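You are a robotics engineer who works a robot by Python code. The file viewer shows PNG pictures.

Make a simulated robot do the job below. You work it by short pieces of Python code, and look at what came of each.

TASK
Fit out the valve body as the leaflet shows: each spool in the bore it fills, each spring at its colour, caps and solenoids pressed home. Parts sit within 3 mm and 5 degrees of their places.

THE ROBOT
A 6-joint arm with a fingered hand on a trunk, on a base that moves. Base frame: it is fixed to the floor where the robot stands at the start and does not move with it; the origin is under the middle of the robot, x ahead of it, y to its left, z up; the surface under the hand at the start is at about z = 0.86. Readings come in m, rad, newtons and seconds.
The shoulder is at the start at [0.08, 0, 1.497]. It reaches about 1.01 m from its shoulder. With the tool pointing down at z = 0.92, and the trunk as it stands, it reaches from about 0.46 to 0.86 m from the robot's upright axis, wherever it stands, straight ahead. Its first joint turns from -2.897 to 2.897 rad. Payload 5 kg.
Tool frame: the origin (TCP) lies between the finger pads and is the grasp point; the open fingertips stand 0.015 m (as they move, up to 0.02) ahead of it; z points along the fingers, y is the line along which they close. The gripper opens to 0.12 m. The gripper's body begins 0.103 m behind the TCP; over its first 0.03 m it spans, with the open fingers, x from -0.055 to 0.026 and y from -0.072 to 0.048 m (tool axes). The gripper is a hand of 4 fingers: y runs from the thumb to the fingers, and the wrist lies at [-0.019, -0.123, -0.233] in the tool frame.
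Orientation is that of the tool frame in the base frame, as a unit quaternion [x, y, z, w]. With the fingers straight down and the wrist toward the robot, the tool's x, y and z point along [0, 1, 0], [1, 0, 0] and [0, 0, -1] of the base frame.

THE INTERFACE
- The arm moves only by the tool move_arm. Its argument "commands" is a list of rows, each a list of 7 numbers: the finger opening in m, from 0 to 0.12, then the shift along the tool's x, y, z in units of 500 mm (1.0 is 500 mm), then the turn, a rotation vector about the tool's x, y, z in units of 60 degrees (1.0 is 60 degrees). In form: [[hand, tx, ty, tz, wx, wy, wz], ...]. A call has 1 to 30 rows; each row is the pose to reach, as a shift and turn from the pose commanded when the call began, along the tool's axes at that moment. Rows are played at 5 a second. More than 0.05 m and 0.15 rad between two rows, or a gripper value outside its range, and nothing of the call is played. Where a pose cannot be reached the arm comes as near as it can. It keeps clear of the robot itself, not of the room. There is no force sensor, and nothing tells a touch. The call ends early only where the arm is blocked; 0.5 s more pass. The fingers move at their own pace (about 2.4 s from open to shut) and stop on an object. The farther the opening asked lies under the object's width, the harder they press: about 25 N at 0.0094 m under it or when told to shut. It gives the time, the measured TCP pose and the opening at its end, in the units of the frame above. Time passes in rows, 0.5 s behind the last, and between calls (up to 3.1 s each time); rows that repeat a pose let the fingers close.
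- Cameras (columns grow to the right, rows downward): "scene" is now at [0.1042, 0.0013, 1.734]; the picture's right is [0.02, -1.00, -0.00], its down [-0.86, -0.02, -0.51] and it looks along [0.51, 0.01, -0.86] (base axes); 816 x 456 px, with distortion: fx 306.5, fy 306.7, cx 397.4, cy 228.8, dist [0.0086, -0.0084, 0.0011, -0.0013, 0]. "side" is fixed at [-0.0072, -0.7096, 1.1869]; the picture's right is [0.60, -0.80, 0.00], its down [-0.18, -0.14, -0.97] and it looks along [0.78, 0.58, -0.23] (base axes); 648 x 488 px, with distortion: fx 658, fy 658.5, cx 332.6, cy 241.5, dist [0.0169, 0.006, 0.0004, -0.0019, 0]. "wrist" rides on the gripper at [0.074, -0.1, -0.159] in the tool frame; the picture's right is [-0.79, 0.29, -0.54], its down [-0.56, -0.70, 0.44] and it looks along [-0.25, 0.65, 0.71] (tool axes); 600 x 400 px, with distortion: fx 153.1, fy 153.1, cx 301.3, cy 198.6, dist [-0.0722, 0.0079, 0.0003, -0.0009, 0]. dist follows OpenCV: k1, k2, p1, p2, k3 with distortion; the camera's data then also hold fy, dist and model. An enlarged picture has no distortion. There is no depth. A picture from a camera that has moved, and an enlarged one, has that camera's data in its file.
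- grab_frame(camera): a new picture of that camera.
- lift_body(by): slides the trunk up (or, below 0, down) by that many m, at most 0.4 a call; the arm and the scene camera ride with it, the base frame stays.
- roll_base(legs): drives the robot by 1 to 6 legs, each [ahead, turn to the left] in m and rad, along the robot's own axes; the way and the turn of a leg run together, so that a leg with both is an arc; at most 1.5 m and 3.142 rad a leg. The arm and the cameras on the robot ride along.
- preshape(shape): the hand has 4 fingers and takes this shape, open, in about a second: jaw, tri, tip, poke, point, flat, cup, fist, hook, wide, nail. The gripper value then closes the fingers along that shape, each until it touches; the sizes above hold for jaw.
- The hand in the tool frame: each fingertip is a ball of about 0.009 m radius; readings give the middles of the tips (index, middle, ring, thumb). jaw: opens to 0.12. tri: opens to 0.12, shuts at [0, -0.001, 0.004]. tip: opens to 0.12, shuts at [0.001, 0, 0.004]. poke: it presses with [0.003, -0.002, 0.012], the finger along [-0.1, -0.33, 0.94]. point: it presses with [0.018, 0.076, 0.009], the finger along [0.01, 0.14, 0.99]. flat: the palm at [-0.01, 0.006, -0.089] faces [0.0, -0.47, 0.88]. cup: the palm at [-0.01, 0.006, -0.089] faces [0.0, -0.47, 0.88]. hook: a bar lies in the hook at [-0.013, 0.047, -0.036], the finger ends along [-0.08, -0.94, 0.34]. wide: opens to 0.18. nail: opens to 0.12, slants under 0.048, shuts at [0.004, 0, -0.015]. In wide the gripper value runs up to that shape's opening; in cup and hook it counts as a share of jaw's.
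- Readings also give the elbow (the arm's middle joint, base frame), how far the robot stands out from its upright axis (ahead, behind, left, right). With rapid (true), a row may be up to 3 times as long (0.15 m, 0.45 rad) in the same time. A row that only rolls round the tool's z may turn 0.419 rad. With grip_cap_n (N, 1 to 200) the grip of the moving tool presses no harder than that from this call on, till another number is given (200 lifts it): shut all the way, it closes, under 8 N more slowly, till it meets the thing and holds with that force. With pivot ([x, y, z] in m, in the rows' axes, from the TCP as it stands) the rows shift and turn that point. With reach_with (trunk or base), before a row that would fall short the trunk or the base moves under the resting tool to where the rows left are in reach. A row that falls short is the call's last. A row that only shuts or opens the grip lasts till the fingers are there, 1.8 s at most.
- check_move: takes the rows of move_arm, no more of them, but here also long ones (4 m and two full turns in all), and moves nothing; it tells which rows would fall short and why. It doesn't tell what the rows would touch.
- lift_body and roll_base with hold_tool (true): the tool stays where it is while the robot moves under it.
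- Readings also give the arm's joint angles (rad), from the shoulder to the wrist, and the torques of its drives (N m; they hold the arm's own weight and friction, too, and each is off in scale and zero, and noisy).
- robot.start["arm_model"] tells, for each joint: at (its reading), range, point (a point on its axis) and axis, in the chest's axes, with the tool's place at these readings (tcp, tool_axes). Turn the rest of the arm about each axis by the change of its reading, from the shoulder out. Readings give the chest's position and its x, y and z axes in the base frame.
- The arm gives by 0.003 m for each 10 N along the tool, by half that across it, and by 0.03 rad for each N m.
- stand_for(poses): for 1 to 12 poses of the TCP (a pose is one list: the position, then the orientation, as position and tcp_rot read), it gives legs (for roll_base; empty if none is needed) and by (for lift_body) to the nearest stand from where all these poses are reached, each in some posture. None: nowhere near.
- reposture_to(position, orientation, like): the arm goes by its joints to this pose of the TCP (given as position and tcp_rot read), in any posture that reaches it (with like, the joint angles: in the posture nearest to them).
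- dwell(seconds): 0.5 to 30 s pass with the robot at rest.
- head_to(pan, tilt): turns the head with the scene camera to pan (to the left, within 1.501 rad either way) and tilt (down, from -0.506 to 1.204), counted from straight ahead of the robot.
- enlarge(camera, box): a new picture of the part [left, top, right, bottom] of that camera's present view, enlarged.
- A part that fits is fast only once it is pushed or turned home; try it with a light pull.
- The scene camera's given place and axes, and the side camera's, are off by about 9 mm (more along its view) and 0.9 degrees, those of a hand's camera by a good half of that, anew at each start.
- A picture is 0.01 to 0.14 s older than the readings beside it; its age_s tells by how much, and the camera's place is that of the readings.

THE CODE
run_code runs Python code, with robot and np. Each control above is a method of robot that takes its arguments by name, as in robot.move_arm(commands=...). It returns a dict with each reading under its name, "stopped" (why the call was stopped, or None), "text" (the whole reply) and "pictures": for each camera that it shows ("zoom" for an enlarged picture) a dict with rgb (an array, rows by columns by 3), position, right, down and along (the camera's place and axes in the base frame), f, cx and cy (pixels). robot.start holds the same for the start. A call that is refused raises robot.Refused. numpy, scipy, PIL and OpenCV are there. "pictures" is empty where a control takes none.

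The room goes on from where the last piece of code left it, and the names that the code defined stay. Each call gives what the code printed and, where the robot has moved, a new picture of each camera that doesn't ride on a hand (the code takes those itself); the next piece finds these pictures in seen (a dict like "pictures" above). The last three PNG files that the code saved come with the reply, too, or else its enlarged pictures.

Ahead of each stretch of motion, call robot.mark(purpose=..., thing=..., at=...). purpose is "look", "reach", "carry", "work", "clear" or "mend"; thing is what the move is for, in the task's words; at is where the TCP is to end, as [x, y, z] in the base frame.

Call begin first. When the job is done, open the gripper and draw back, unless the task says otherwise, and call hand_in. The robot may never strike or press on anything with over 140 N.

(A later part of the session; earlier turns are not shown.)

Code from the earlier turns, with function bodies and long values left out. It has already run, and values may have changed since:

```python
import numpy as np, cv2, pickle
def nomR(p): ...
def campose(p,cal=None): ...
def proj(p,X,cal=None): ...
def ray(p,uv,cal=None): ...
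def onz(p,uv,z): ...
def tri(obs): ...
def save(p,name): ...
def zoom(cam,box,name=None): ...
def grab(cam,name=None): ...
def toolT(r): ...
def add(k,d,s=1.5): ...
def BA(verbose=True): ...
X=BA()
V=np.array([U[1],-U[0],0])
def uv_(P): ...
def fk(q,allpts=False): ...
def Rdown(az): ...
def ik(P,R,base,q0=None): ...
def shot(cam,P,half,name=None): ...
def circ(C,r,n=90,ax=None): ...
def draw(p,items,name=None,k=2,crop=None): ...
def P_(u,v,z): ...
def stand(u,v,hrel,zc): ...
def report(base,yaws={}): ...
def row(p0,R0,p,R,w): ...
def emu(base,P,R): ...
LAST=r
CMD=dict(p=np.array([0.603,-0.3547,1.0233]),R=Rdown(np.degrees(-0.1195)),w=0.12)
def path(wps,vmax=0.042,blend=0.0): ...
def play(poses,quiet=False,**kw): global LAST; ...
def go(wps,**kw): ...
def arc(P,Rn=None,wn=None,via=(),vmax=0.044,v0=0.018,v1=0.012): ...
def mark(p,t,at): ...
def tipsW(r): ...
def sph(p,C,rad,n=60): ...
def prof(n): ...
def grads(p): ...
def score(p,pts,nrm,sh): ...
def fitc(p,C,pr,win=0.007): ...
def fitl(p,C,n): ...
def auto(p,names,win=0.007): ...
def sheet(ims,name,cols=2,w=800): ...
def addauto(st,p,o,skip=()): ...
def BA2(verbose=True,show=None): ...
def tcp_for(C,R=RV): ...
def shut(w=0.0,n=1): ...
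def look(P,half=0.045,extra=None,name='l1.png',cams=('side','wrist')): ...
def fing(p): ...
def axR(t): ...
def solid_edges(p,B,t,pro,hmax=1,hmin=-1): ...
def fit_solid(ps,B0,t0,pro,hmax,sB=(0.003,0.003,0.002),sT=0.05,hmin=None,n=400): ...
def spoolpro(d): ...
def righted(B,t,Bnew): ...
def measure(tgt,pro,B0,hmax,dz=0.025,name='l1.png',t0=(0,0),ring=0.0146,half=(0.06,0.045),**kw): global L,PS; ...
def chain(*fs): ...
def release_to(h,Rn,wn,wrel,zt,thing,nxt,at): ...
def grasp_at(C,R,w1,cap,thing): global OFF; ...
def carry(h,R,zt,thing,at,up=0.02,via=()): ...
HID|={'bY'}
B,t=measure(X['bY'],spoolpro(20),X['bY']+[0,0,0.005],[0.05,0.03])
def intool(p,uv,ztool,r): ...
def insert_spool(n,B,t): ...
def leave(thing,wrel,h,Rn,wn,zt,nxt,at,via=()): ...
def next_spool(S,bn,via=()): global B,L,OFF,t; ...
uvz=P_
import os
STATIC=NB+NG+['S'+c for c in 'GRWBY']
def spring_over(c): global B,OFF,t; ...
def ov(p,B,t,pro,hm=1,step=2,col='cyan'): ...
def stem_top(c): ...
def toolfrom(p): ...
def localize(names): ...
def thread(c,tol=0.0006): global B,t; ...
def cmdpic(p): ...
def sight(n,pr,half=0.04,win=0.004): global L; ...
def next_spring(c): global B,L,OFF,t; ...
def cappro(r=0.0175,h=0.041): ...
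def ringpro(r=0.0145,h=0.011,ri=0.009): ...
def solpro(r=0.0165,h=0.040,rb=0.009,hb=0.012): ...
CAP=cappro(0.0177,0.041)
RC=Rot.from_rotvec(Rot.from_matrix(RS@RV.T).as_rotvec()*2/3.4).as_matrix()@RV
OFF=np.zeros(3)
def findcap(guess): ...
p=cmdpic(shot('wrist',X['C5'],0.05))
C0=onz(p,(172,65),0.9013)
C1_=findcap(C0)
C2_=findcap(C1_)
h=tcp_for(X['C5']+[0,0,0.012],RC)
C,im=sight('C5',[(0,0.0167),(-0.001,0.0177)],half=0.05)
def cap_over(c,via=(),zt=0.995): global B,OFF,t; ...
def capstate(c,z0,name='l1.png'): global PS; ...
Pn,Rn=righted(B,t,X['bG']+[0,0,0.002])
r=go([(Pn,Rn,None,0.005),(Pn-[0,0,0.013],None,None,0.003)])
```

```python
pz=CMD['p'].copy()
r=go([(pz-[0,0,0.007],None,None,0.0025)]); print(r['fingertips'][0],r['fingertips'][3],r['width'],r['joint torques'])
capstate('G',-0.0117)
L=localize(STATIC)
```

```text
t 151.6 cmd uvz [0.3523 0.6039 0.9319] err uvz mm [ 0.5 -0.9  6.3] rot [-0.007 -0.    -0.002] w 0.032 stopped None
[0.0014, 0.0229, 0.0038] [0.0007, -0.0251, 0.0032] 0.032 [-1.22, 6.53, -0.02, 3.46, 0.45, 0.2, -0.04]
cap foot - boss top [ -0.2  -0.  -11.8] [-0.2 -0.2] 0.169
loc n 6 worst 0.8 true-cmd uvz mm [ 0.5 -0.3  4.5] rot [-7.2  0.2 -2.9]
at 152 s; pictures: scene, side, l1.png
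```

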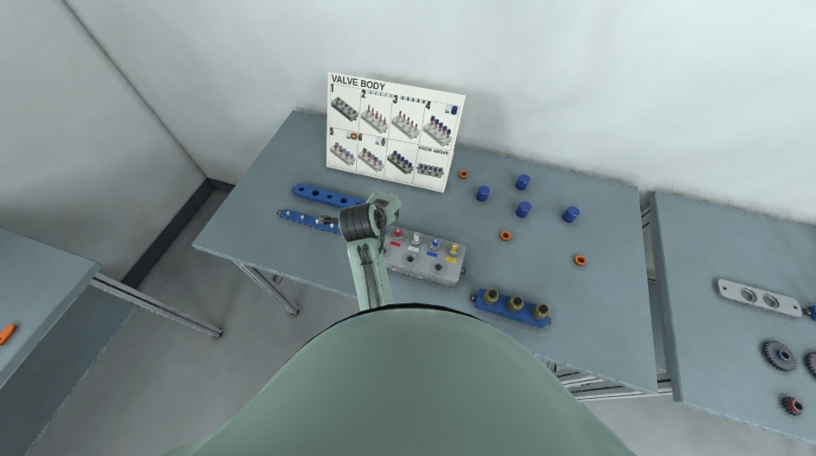

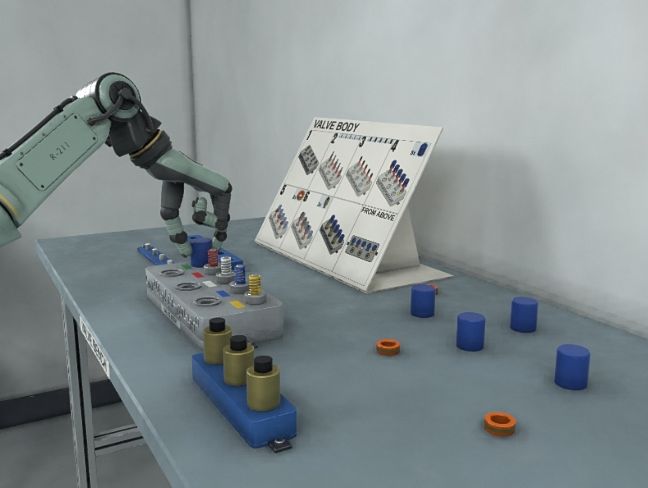

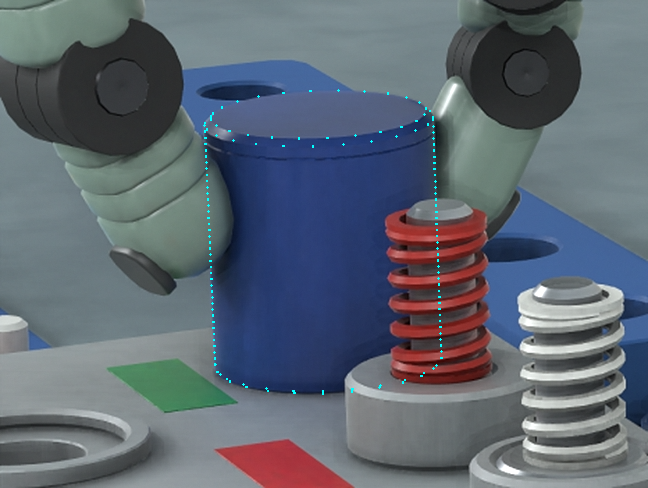

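```python
r=go([(CMD['p']+[0,0,0.0078],None,None,0.004)]); print(r['fingertips'][0],r['fingertips'][3],r['width'],r['joint torques'])
capstate('G',-0.011)
L=localize(STATIC)
```

```text
t 152.2 cmd uvz [0.3523 0.6039 0.9397] err uvz mm [ 0.3 -0.6 -1.1] rot [-0.    -0.003 -0.002] w 0.0313 stopped None
[0.0014, 0.0229, 0.0038] [0.0007, -0.0251, 0.0032] 0.0313 [-0.81, 10.05, -0.43, 6.8, 0.04, 2.48, 0.08]
cap foot - boss top [ -0.3  -0.  -11.5] [-0.1 -0.2] 0.162
loc n 6 worst 2.6 true-cmd uvz mm [ 0.6 -0.3 -1.6] rot [ 0.2 -2.6 -3.5]
at 152 s; pictures: scene, side, l1.png
```

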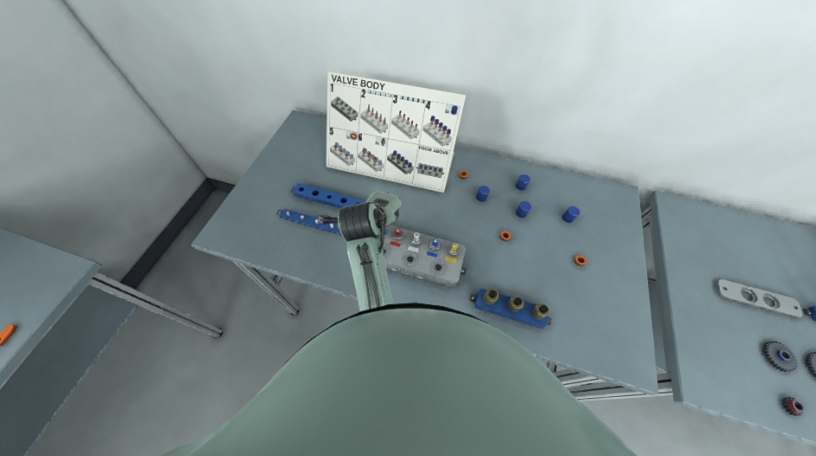

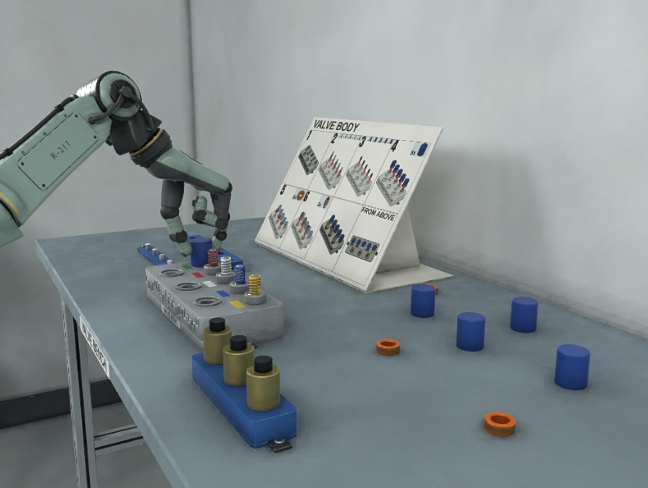

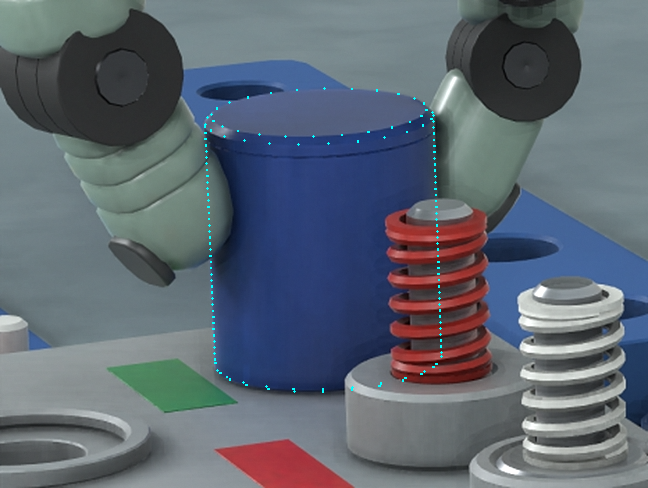

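```python
r=go([(CMD['p']+[0,0,0.002],None,None,0.004)]); print(r['fingertips'][0],r['fingertips'][3],r['width'],r['joint torques'])
capstate('G',-0.011)
L=localize(STATIC)
```

```text
t 152.5 cmd uvz [0.3523 0.6039 0.9417] err uvz mm [ 0.3 -0.7 -2.8] rot [-0.    -0.003 -0.002] w 0.0316 stopped None
[0.0014, 0.0229, 0.0038] [0.0007, -0.0251, 0.0032] 0.0316 [-1.3, 11.48, -0.45, 7.85, -0.1, 2.44, 0.06]
cap foot - boss top [ -0.2  -0.  -11.5] [-0.  -0.2] 0.165
loc n 6 worst 1.8 true-cmd uvz mm [ 0.7 -0.4 -3.4] rot [ 1.  -3.  -2.5]
at 153 s; pictures: scene, side, l1.png
```

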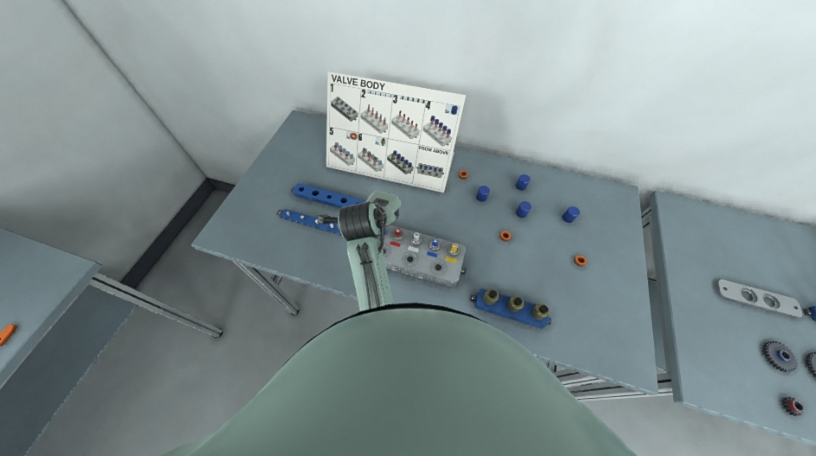

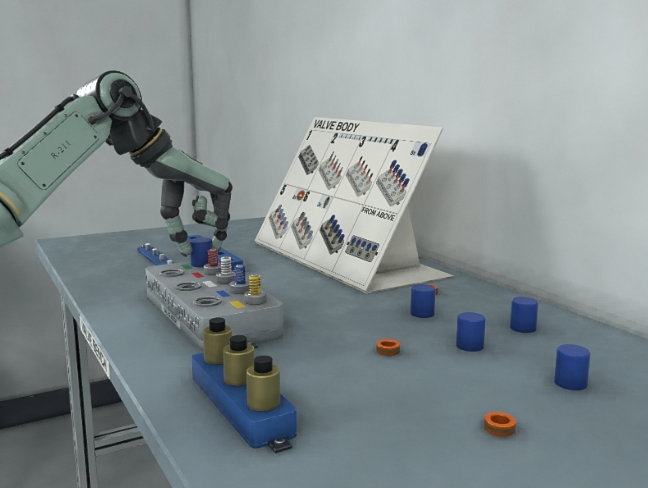

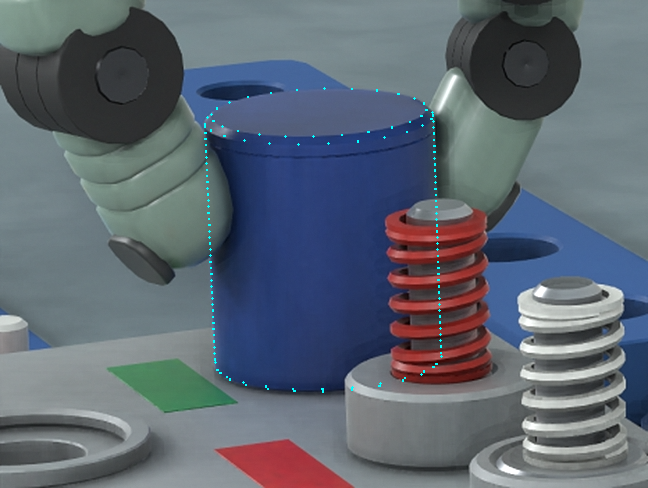

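```python
def next_cap(n,c,via=()):
    global OFF
    OFF=uvz(0.0003,-0.0003,0); h=tcp_for(X[n]+[0,0,0.014],RC)
    leave('cap',0.046,h,RC,0.052,0.98,'cap',h-[0,0,0.026])
    C,im=sight(n,[(0,0.0167),(-0.001,0.0177)],half=0.05)
    a0=shot('side',X['bW']+[0,0,0.01],0.075); sheet([draw(a0,[]),im],'l2.png',w=500)
    g=grasp_at(C-[0,0,0.012],RC,0.048,20,'cap')
    assert 0.028<LAST['width']<0.038
    cap_over(c,via)
next_cap('C1','R')
```

```text
t 157.0 cmd uvz [0.0909 0.8527 0.919 ] err uvz mm [-0.1 -1.  -1.4] rot [-0.002  0.002 -0.002] w 0.051 stopped None
C1 seen - model [-0.   2.2  0. ] 0.28
t 159.4 cmd uvz [0.0912 0.854  0.893 ] err uvz mm [-0.9 -0.9 -0.6] rot [-0.004  0.001  0.001] w 0.0297 stopped None
[0.002, 0.0211, 0.005] [-0.0007, -0.0276, 0.0026] 0.0297
t 163.0 cmd uvz [0.2981 0.6049 0.9564] err uvz mm [0.3 0.5 0.1] rot [-0.001  0.003 -0.   ] w 0.0297 stopped None
[0.002, 0.0211, 0.005] [0.0015, -0.0276, 0.003] 0.0297
loc n 6 worst 0.7 true-cmd uvz mm [ 0.5 -1.  -0.7] rot [-1.7  1.  -1.6]
foot-target uvz mm [ 2.3 -1.6  5.7] lean uv deg [-0.7 -0.1] 0.451
at 163 s; pictures: scene, side, l2.png, l1.png
```

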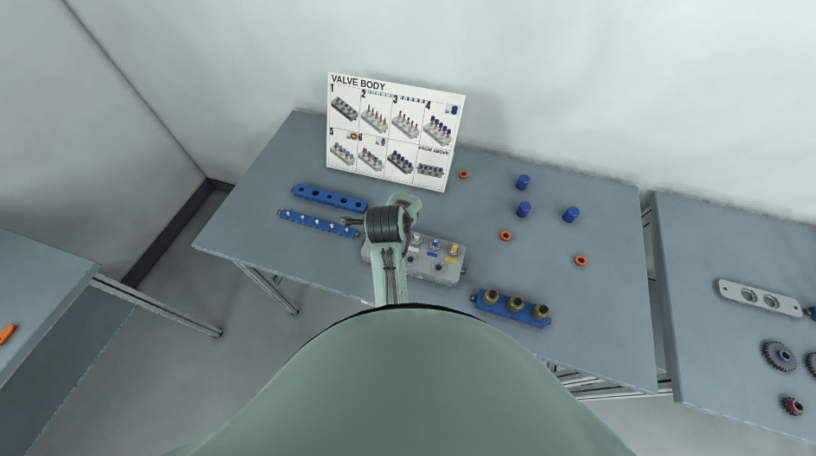

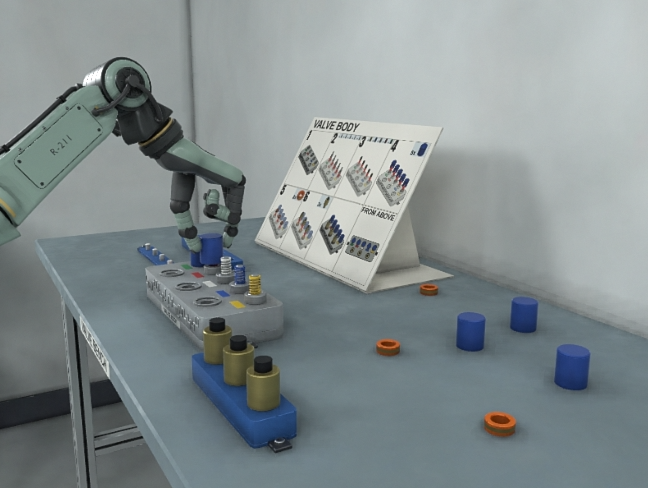

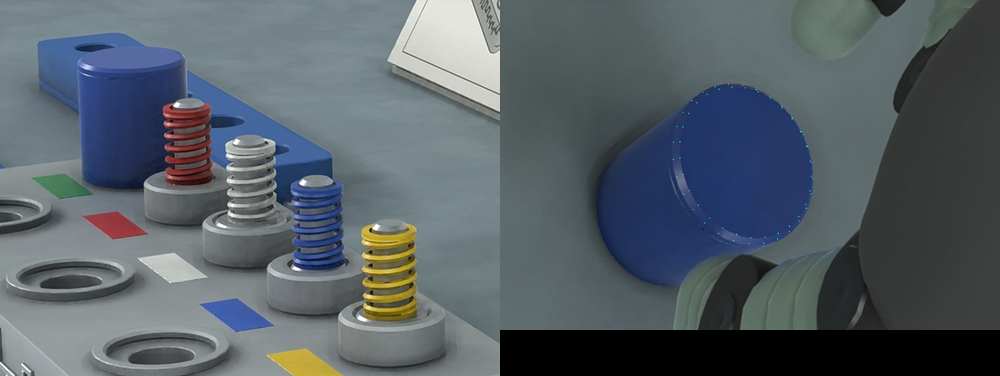

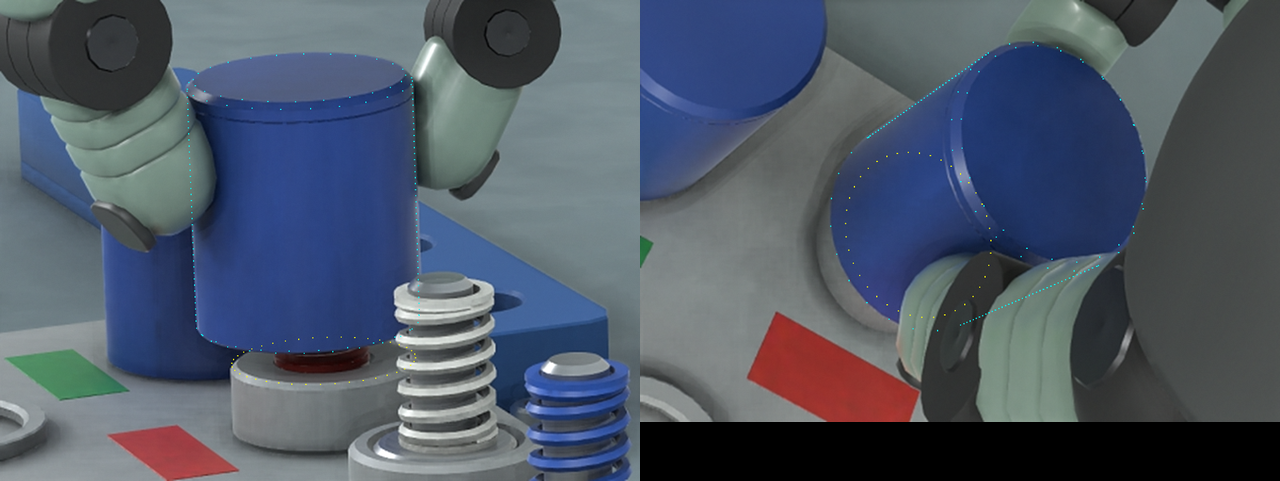

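```python
def press_cap(c):
    Pn,Rn=righted(B,t,X['b'+c]+[0,0,0.0025]); mark('work','cap',Pn-[0,0,0.0145])
    r=go([(Pn,Rn,None,0.004),(Pn-[0,0,0.011],None,None,0.003)]); print(r['fingertips'][0],r['fingertips'][3],r['joint torques'])
    z=capstate(c,-0.008,'l3.png')
    if z>-0.006: return False
    r=go([(Pn-[0,0,0.0205],None,None,0.0032)]); print(r['joint torques']); z1=capstate(c,-0.0115,None)
    r=go([(Pn-[0,0,0.011],None,None,0.005)]); print(r['joint torques']); z2=capstate(c,-0.011,'l3.png')
    ok=z1<-0.011 and z2<-0.0108
    if ok: os.remove('l3.png')
    return ok
ok=press_cap('R')
if ok: next_cap('C3','W')
```

```text
t 164.5 cmd uvz [0.2962 0.6066 0.9422] err uvz mm [-0.6 -0.9 -0.4] rot [ 0.003  0.002 -0.002] w 0.0297 stopped None
[0.002, 0.0211, 0.005] [0.0015, -0.0276, 0.003] [-0.12, 8.66, -0.06, 6.12, -0.52, 2.09, 0.03]
cap foot - boss top [-0.1  0.1 -8.1] [ 0.1 -0.6] 0.2
t 165.3 cmd uvz [0.2962 0.6066 0.9327] err uvz mm [ 0.6 -1.1  4.7] rot [ 0.002  0.003 -0.001] w 0.0295 stopped None
[0.94, 7.12, -0.26, 3.86, -0.63, 1.66, -0.07]
cap foot - boss top [ -0.4   0.1 -11.8] [ 0.1 -0.5] 0.181
t 166.2 cmd uvz [0.2962 0.6066 0.9422] err uvz mm [-0.9 -1.1  0.1] rot [ 0.003  0.002 -0.002] w 0.0297 stopped None
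[-0.16, 9.24, -0.02, 6.45, -0.48, 2.2, 0.02]
cap foot - boss top [-0.1 -0.1 -7.8] [ 0.3 -0.5] 0.21
at 166 s; pictures: scene, side, l3.png
```

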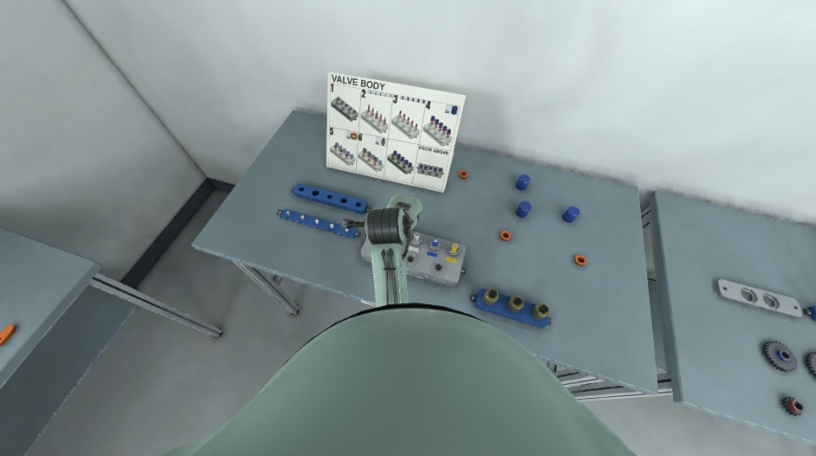

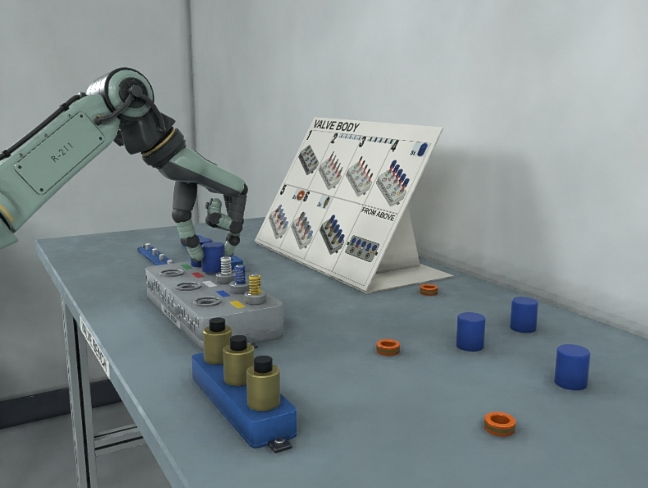

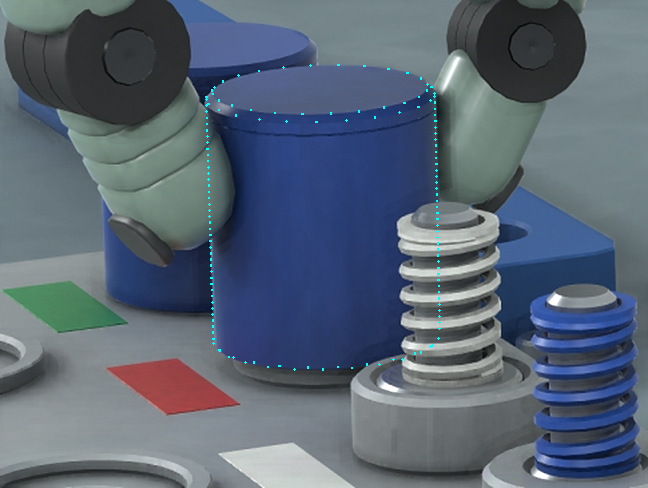

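```python
z0=CMD['p']-[0,0,0.004]   # cap just on the body
mark('mend','cap',z0)
r=play(path([(z0-[0,0,0.009],None,None,0.0035)])+[(z0-[0,0,0.009],CMD['R'],0.0)],grip_cap_n=25); print(r['fingertips'][0],r['fingertips'][3],r['joint torques']); z1=capstate('R',-0.0115,'l2.png')
r=go([(z0+[0,0,0.0025],None,None,0.005)]); print(r['joint torques']); z2=capstate('R',-0.011,'l3.png')
```

```text
t 167.3 cmd uvz [0.2962 0.6066 0.9292] err uvz mm [ 1.5 -0.8  8.8] rot [-0.006  0.005  0.001] w 0.0277 stopped None
[0.0022, 0.0215, 0.0048] [0.0002, -0.0262, 0.0031] [0.76, 5.95, -0.07, 2.23, -0.25, 0.72, -0.09]
cap foot - boss top [ -0.1   0.5 -11.9] [-0.2 -0.1] 0.176
t 168.1 cmd uvz [0.2962 0.6066 0.9407] err uvz mm [ 0.4 -0.4 -2.7] rot [ 0.003  0.002 -0.002] w 0.0269 stopped None
[0.0, 9.97, -0.4, 7.33, -0.66, 2.34, 0.01]
cap foot - boss top [ -0.   -0.3 -11.6] [ 0.5 -0.5] 0.17
at 168 s; pictures: scene, side, l2.png, l3.png
```

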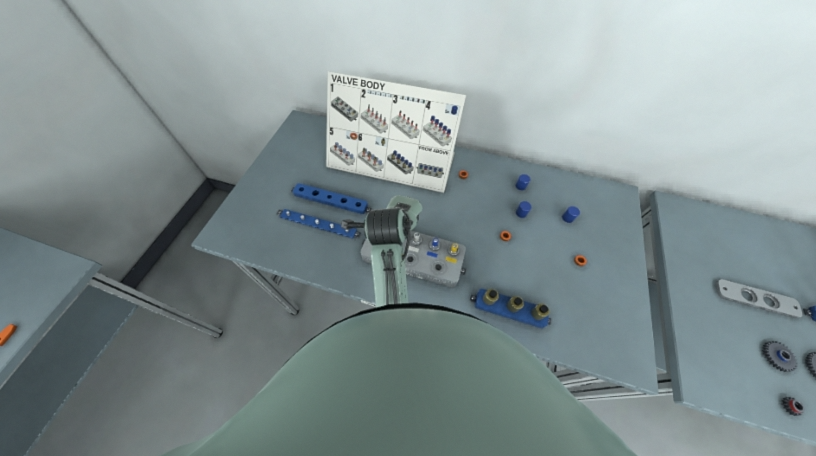

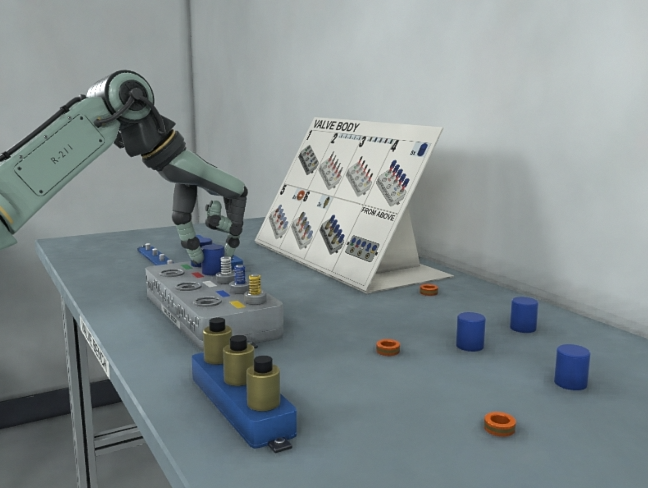

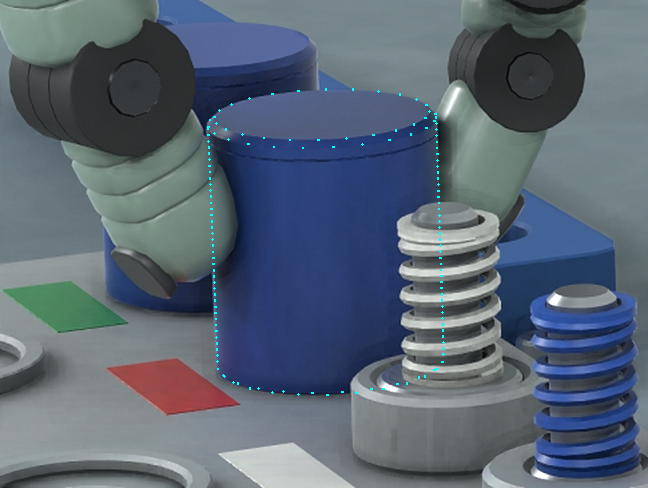

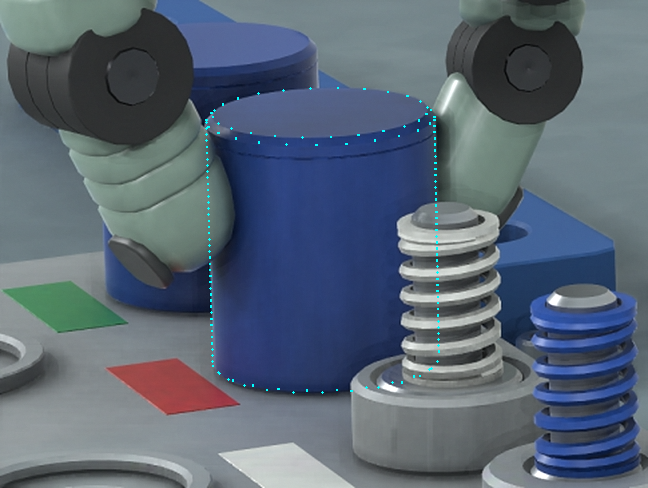

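```python
def press_cap(c):
    Pn,Rn=righted(B,t,X['b'+c]+[0,0,0.0025]); mark('work','cap',Pn-[0,0,0.0145])
    r=go([(Pn,Rn,None,0.004),(Pn-[0,0,0.009],None,None,0.003)])
    z=capstate(c,-0.006,'l3.png')
    if z>-0.004: return False
    z0=CMD['p']-[0,0,0.0118+z]
    r=play(path([(z0-[0,0,0.009],None,None,0.004)])+[(z0-[0,0,0.009],CMD['R'],0.0)],grip_cap_n=25); z1=capstate(c,-0.0115,None)
    r=go([(z0+[0,0,0.0025],None,None,0.006)]); z2=capstate(c,-0.011,'l3.png')
    ok=z1<-0.011 and z2<-0.011
    if ok: os.remove('l3.png')
    return ok
def next_cap(n,c,via=()):
    global OFF
    OFF=uvz(0.0003,-0.0008,0); h=tcp_for(X[n]+[0,0,0.014],RC)
    leave('cap',0.046,h,RC,0.052,0.98,'cap',h-[0,0,0.026])
    C,im=sight(n,[(0,0.0167),(-0.001,0.0177)],half=0.05)
    g=grasp_at(C-[0,0,0.012],RC,0.048,25,'cap')
    assert 0.026<LAST['width']<0.038
    cap_over(c,via)
next_cap('C3','W')
if np.linalg.norm((B-X['bW'])[:2])<0.004 and np.linalg.norm(t)<0.04: print(press_cap('W'))
```

```text
t 173.0 cmd uvz [-0.0403  0.8302  0.919 ] err uvz mm [ 1.9  0.6 -0.4] rot [ 0.004 -0.004  0.002] w 0.0507 stopped None
C3 seen - model [-2.5  1.2  0. ] 0.282
t 175.3 cmd uvz [-0.0418  0.8303  0.893 ] err uvz mm [ 0.6 -0.4 -0.6] rot [-0.    -0.002  0.001] w 0.0295 stopped None
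[0.0023, 0.0221, 0.0052] [0.0003, -0.0258, 0.0028] 0.0295
t 179.2 cmd uvz [0.2443 0.6051 0.9564] err uvz mm [ 0.2  0.3 -1. ] rot [-0.001  0.    -0.002] w 0.0292 stopped None
[0.0023, 0.0221, 0.0052] [0.0008, -0.0261, 0.0022] 0.0292
loc n 6 worst 0.6 true-cmd uvz mm [ 1.3  0.8 -1.2] rot [-0.3  0.2 -1.8]
foot-target uvz mm [3.9 1.1 5.9] lean uv deg [-1.  -0.4] 0.447
at 179 s; pictures: scene, side, l1.png
```

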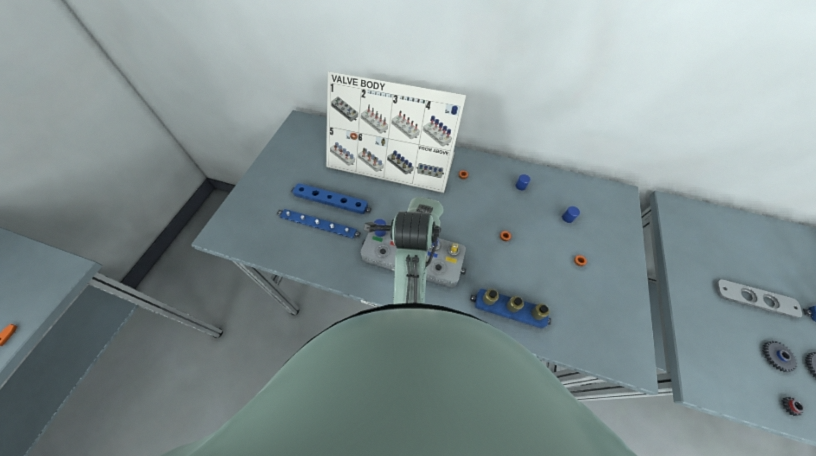

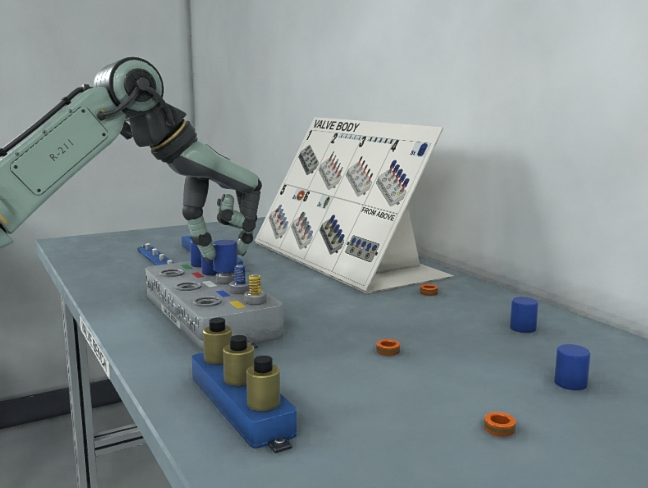

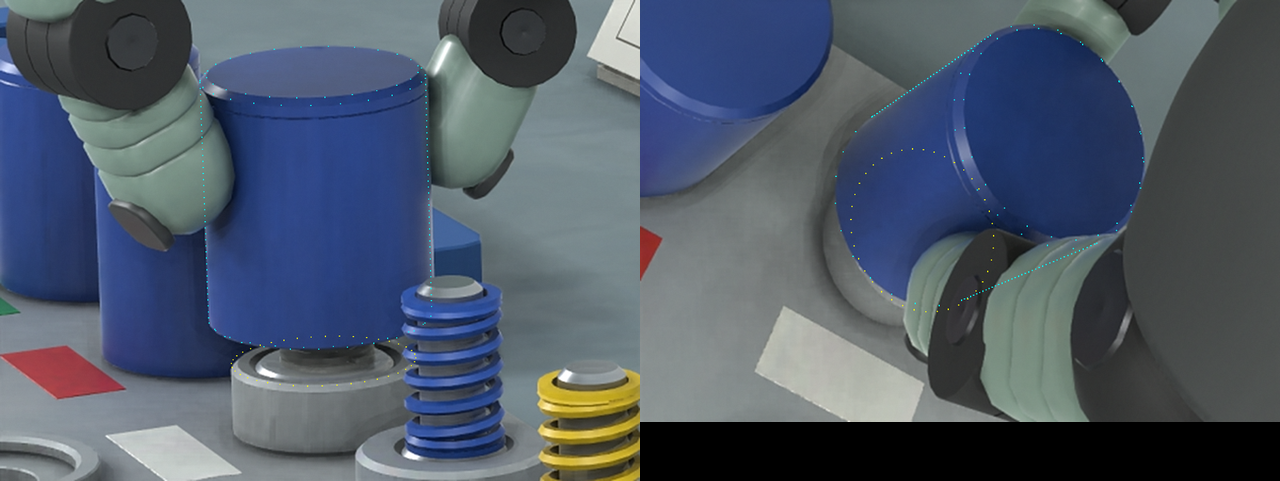

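```python
ok=press_cap('W')
if ok:
    PIN=np.array([0.0012,-0.0005,0.004])
    next_cap('C2','B')
```

```text
t 180.6 cmd uvz [0.2409 0.6042 0.944 ] err uvz mm [ 0.4  0.3 -1.4] rot [ 0.001 -0.     0.   ] w 0.0294 stopped None
cap foot - boss top [-0.2 -0.5 -6.3] [-0.1 -0.9] 0.19
t 181.7 cmd uvz [0.2409 0.6042 0.9295] err uvz mm [0.5 0.4 7.6] rot [-0.005  0.002 -0.004] w 0.0294 stopped None
cap foot - boss top [  0.1  -0.2 -12. ] [-0.2 -0.2] 0.167
t 182.3 cmd uvz [0.2409 0.6042 0.941 ] err uvz mm [ 0.7 -0.1 -2.8] rot [ 0.003  0.001 -0.002] w 0.0286 stopped None
cap foot - boss top [ -0.1  -0.1 -11.6] [-0.1 -0.4] 0.161
t 187.3 cmd uvz [-0.026   0.9401  0.919 ] err uvz mm [-1.2 -0.9 -1.5] rot [-0.    -0.001 -0.005] w 0.0517 stopped None
C2 seen - model [-0.7  4.1  0. ] 0.267
Traceback (most recent call last):
  File "code53", line 5, in <module>
    next_cap('C2','B')
    ~~~~~~~~^^^^^^^^^^
  File "code52", line 17, in next_cap
    C,im=sight(n,[(0,0.0167),(-0.001,0.0177)],half=0.05)
         ~~~~~^^^^^^^^^^^^^^^^^^^^^^^^^^^^^^^^^^^^^^^^^^
  File "code36", line 9, in sight
    if np.linalg.norm(C-X[n])>0.0035: im.save('l1.png'); raise RuntimeError('check')
                                                         ^^^^^^^^^^^^^^^^^^^^^^^^^^^
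RuntimeError: check
at 187 s; pictures: scene, side, l1.png
```

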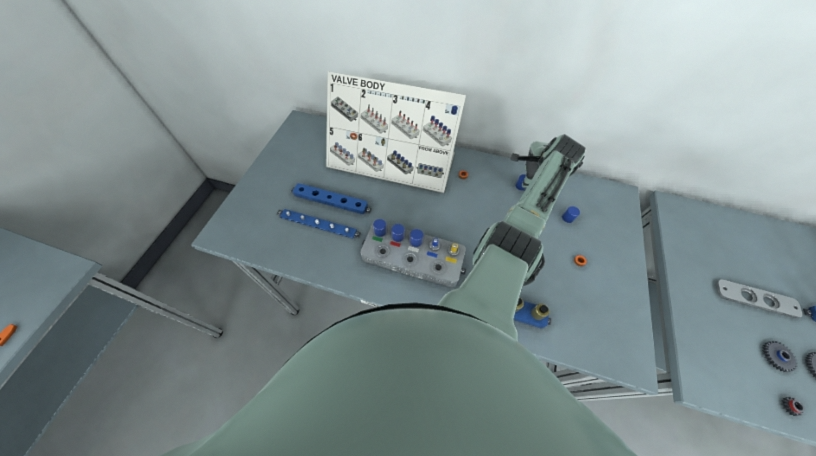

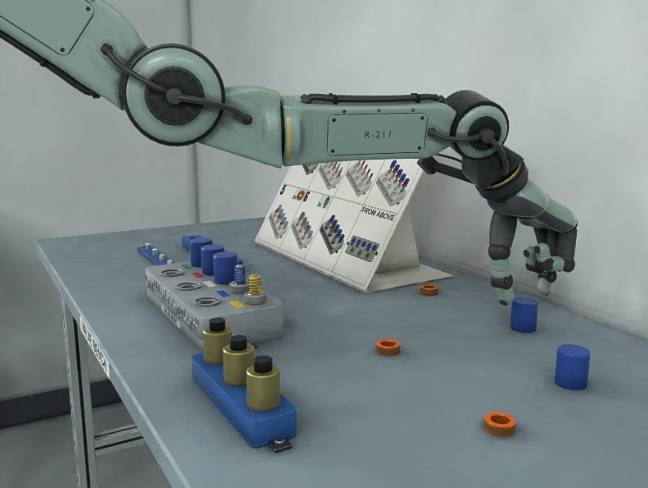

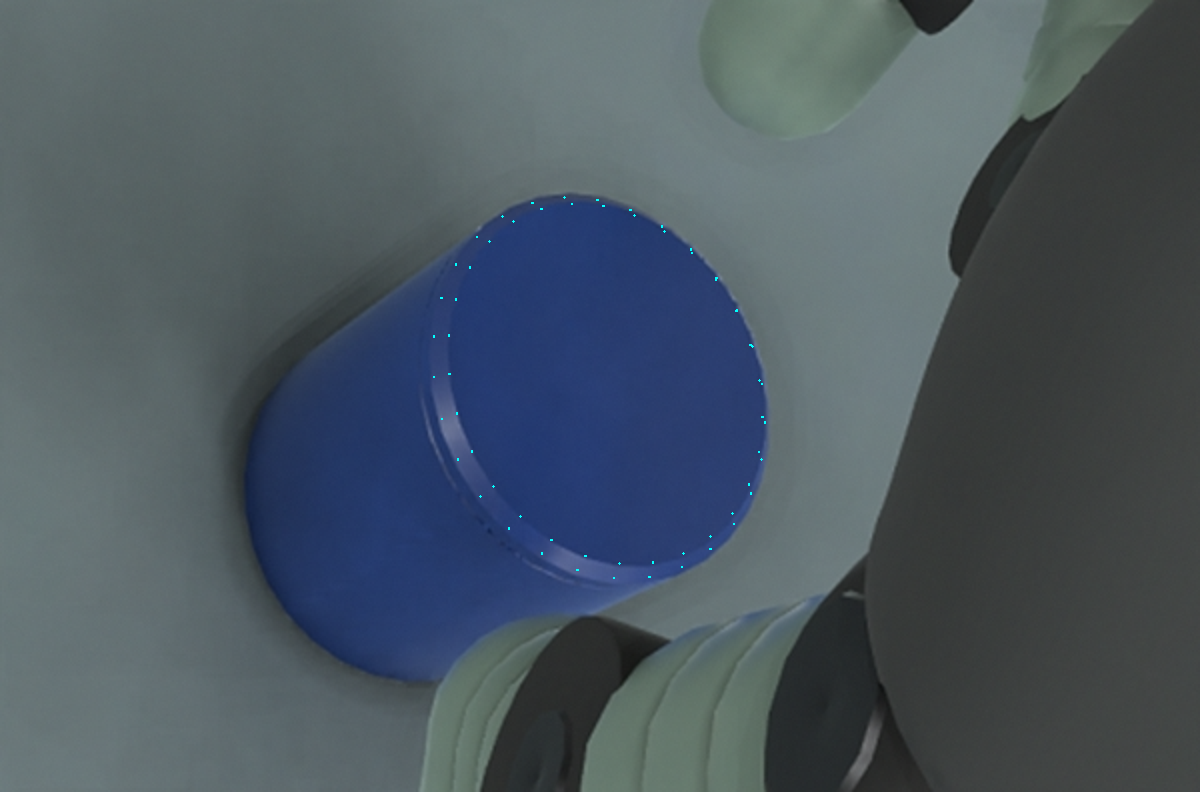

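```python
L=dict(true=CMD['p'].copy())
g=grasp_at(X['C2']+uvz(0,0.0027,0.001)-[0,0,0.012],RC,0.048,25,'cap')
assert 0.026<LAST['width']<0.038
PIN=np.array([0.0025,-0.0005,0.004]); cap_over('B'); PIN=np.array([0.0012,-0.0005,0.004])
```

```text
t 189.8 cmd uvz [-0.0257  0.942   0.894 ] err uvz mm [ 0.2 -0.8 -0.2] rot [-0.    -0.001 -0.005] w 0.0286 stopped None
[0.0018, 0.0218, 0.0054] [-0.0006, -0.0257, 0.0038] 0.0286
t 193.7 cmd uvz [0.1894 0.6053 0.9564] err uvz mm [-0.4 -1.5 -1.6] rot [0.002 0.002 0.002] w 0.0281 stopped None
[0.0018, 0.0218, 0.0054] [0.0006, -0.0261, 0.0028] 0.0281
loc n 6 worst 1.1 true-cmd uvz mm [ 0.1 -1.2 -1. ] rot [1.7 0.4 0.7]
foot-target uvz mm [-0.6 -1.   4.6] lean uv deg [-1.   0.3] 0.449
at 194 s; pictures: scene, side, l1.png
```

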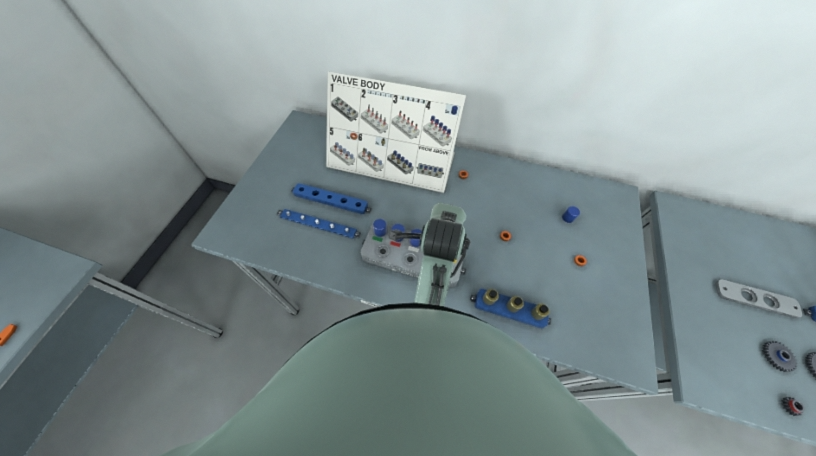

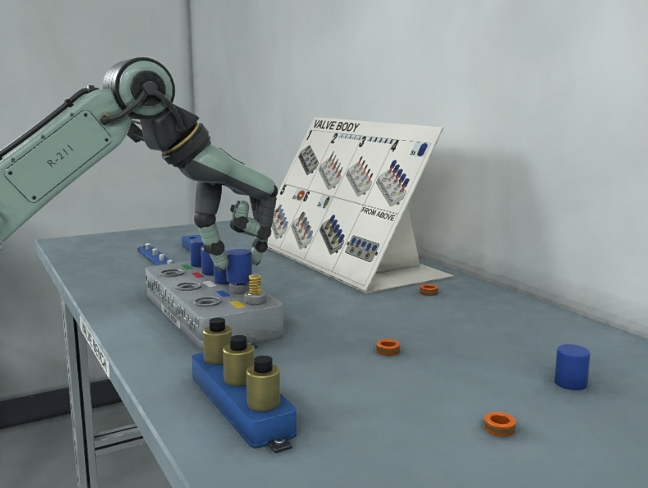

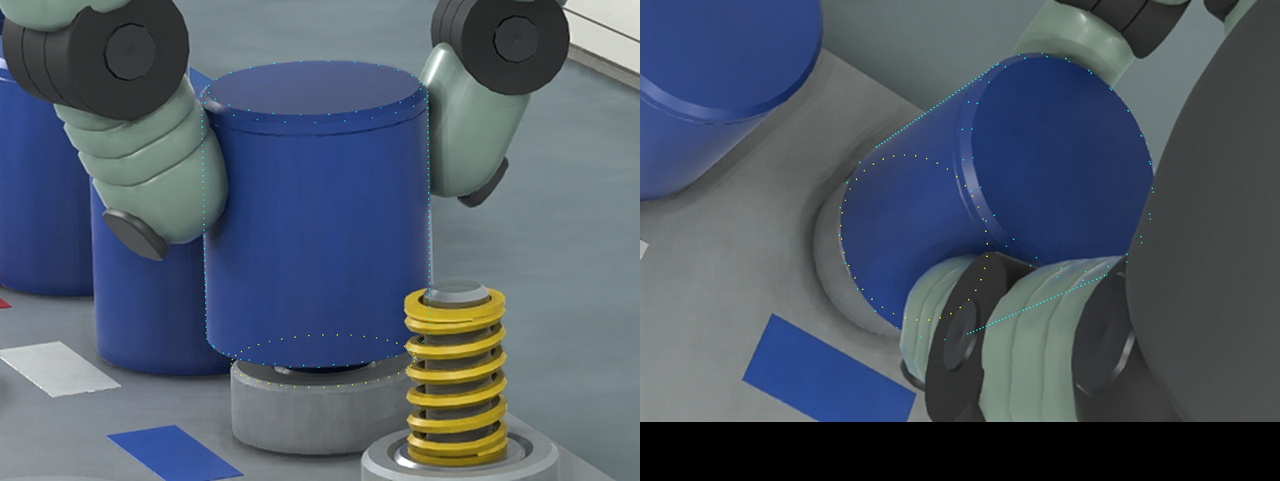

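```python
def sight(n,pr,half=0.04,win=0.005):
    global L
    p=cmdpic(shot('wrist',X[n],half)); uv,s,sc=fitc(p,X[n],pr,win); C=onz(p,uv,X[n][2]); print(n,'seen - model',np.round(uv_(C-X[n])*1000,1),round(float(s),3))
    L=dict(true=CMD['p'].copy()); im=draw(p,[(circ(C+[0,0,dz],r,30),'cyan') for dz,r in pr])
    if np.linalg.norm(C-X[n])>0.0048 or s<0.15: im.save('l1.png'); raise RuntimeError('check')
    return 0.65*C+0.35*X[n],im
ok=press_cap('B')
if ok: next_cap('C4','Y')
```

```text
t 194.9 cmd uvz [0.1906 0.6061 0.9454] err uvz mm [ 0.4 -1.3 -0.9] rot [0.003 0.001 0.   ] w 0.0276 stopped None
cap foot - boss top [-0.3  0.1 -5.7] [0.6 0.3] 0.223
t 196.0 cmd uvz [0.1906 0.6061 0.9303] err uvz mm [ 1.7 -1.1  7.1] rot [-0.003  0.003 -0.002] w 0.0276 stopped None
cap foot - boss top [ -0.1   0.1 -11.9] [ 0.1 -0.3] 0.179
t 196.7 cmd uvz [0.1906 0.6061 0.9418] err uvz mm [ 0.5 -1.6 -2.1] rot [0.002 0.002 0.   ] w 0.0273 stopped None
cap foot - boss top [ -0.   -0.1 -11.6] [-0.  -0.3] 0.174
t 201.7 cmd uvz [-0.1812  0.8562  0.919 ] err uvz mm [-0.3 -1.5 -1.9] rot [ 0.002 -0.    -0.   ] w 0.0475 stopped None
C4 seen - model [-1.7  3.1  0. ] 0.27
t 203.8 cmd uvz [-0.182   0.8574  0.893 ] err uvz mm [-0.2 -0.1 -0.3] rot [ 0.002 -0.    -0.   ] w 0.0264 stopped None
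[0.0002, 0.0205, 0.0047] [-0.0003, -0.0282, 0.0038] 0.0264
t 207.9 cmd uvz [0.1368 0.6055 0.9564] err uvz mm [ 1.9  1.  -0.9] rot [ 0.002 -0.    -0.   ] w 0.0236 stopped None
[0.0002, 0.0205, 0.0047] [0.0026, -0.0269, 0.0035] 0.0236
loc n 7 worst 1.0 true-cmd uvz mm [ 1.4  0.4 -0.8] rot [-0.6  0.   0.7]
foot-target uvz mm [ 5.2 -0.3  5.3] lean uv deg [-1.6 -0.3] 0.477
at 208 s; pictures: scene, side, l1.png
```

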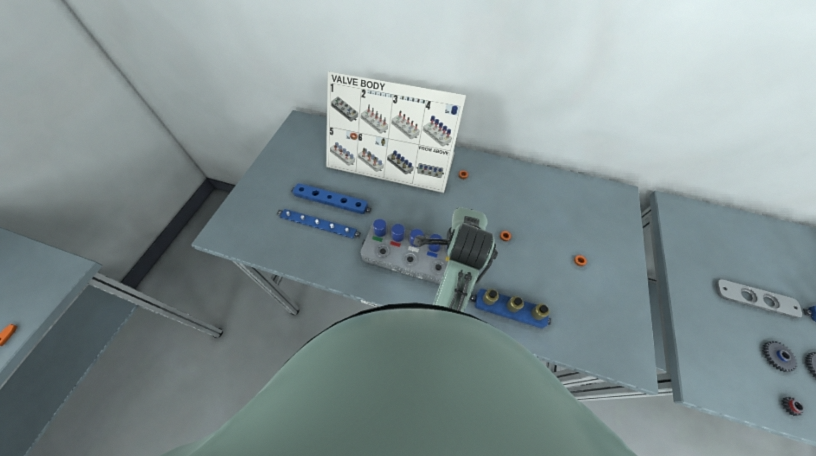

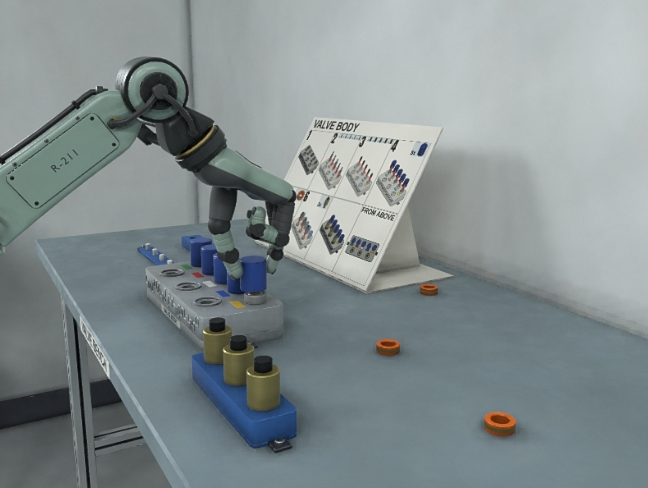

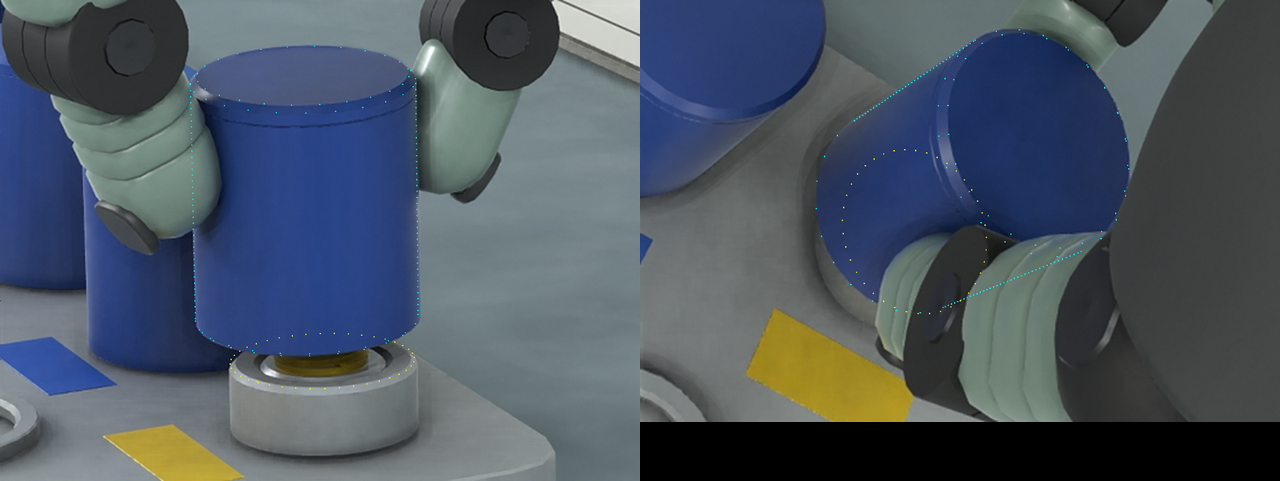

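```python
pS=PS[0]; Lt=L; ft=np.array(LAST['fingertips'])
ok=press_cap('Y'); print(ok)
def on_vertical(p,uv,P):
    o,d=ray(p,uv); s=((P-o)[:2]@d[:2])/(d[:2]@d[:2]); return o+d*s
tw=Lt['true']+ft@Lt['R'].T; k=648/640
print('tcp z',Lt['true'][2],'tips z',tw[[0,3],2])
print('thumb nail',on_vertical(pS,(153*k,254*k),tw[3]-V*0.004)[2],'thumb ball',on_vertical(pS,(175*k,238*k),tw[3])[2],'index nail',on_vertical(pS,(464*k,203*k),tw[0]+V*0.004)[2],'index ball',on_vertical(pS,(442*k,194*k),tw[0])[2])
p=shot('side',X['P3'],0.024); q=shot('side',X['O3']-[0,0,0.005],0.024)
sheet([draw(p,[(circ(X['P3'],0.0152,60),'cyan'),(circ(X['P3'],0.0183,60),'cyan'),(circ(X['P3']-[0,0,0.004],0.009,60),'red'),(circ(X['P3']-[0,0,0.004],0.0152,60),'yellow')]),draw(q,[ov(q,np.r_[X['O3'][:2],0.8605],[0,0],ringpro(0.0147,0.011))])],'l2.png',w=800)
```

```text
t 209.2 cmd uvz [0.1326 0.606  0.9447] err uvz mm [ 1.4 -0.   0.4] rot [0.002 0.001 0.003] w 0.0236 stopped None
cap foot - boss top [ 0.  -0.5 -5.9] [-0.9 -2. ] 0.247
t 210.3 cmd uvz [0.1326 0.606  0.9299] err uvz mm [1.6 0.1 7.3] rot [-0.006  0.003  0.   ] w 0.0243 stopped None
cap foot - boss top [ -0.2  -0.  -12. ] [-0.2 -0.3] 0.248
t 211.0 cmd uvz [0.1326 0.606  0.9414] err uvz mm [ 2.   0.3 -2.5] rot [0.004 0.005 0.003] w 0.0242 stopped None
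cap foot - boss top [ -0.2   0.2 -11.6] [-0.2 -0.4] 0.243
True
tcp z 0.9555270908505686 tips z [0.9516 0.9511]
thumb nail 0.9390362532440755 thumb ball 0.9410937514290616 index nail 0.9404447740580852 index ball 0.942489574554806
at 211 s; pictures: scene, side, l2.png
```

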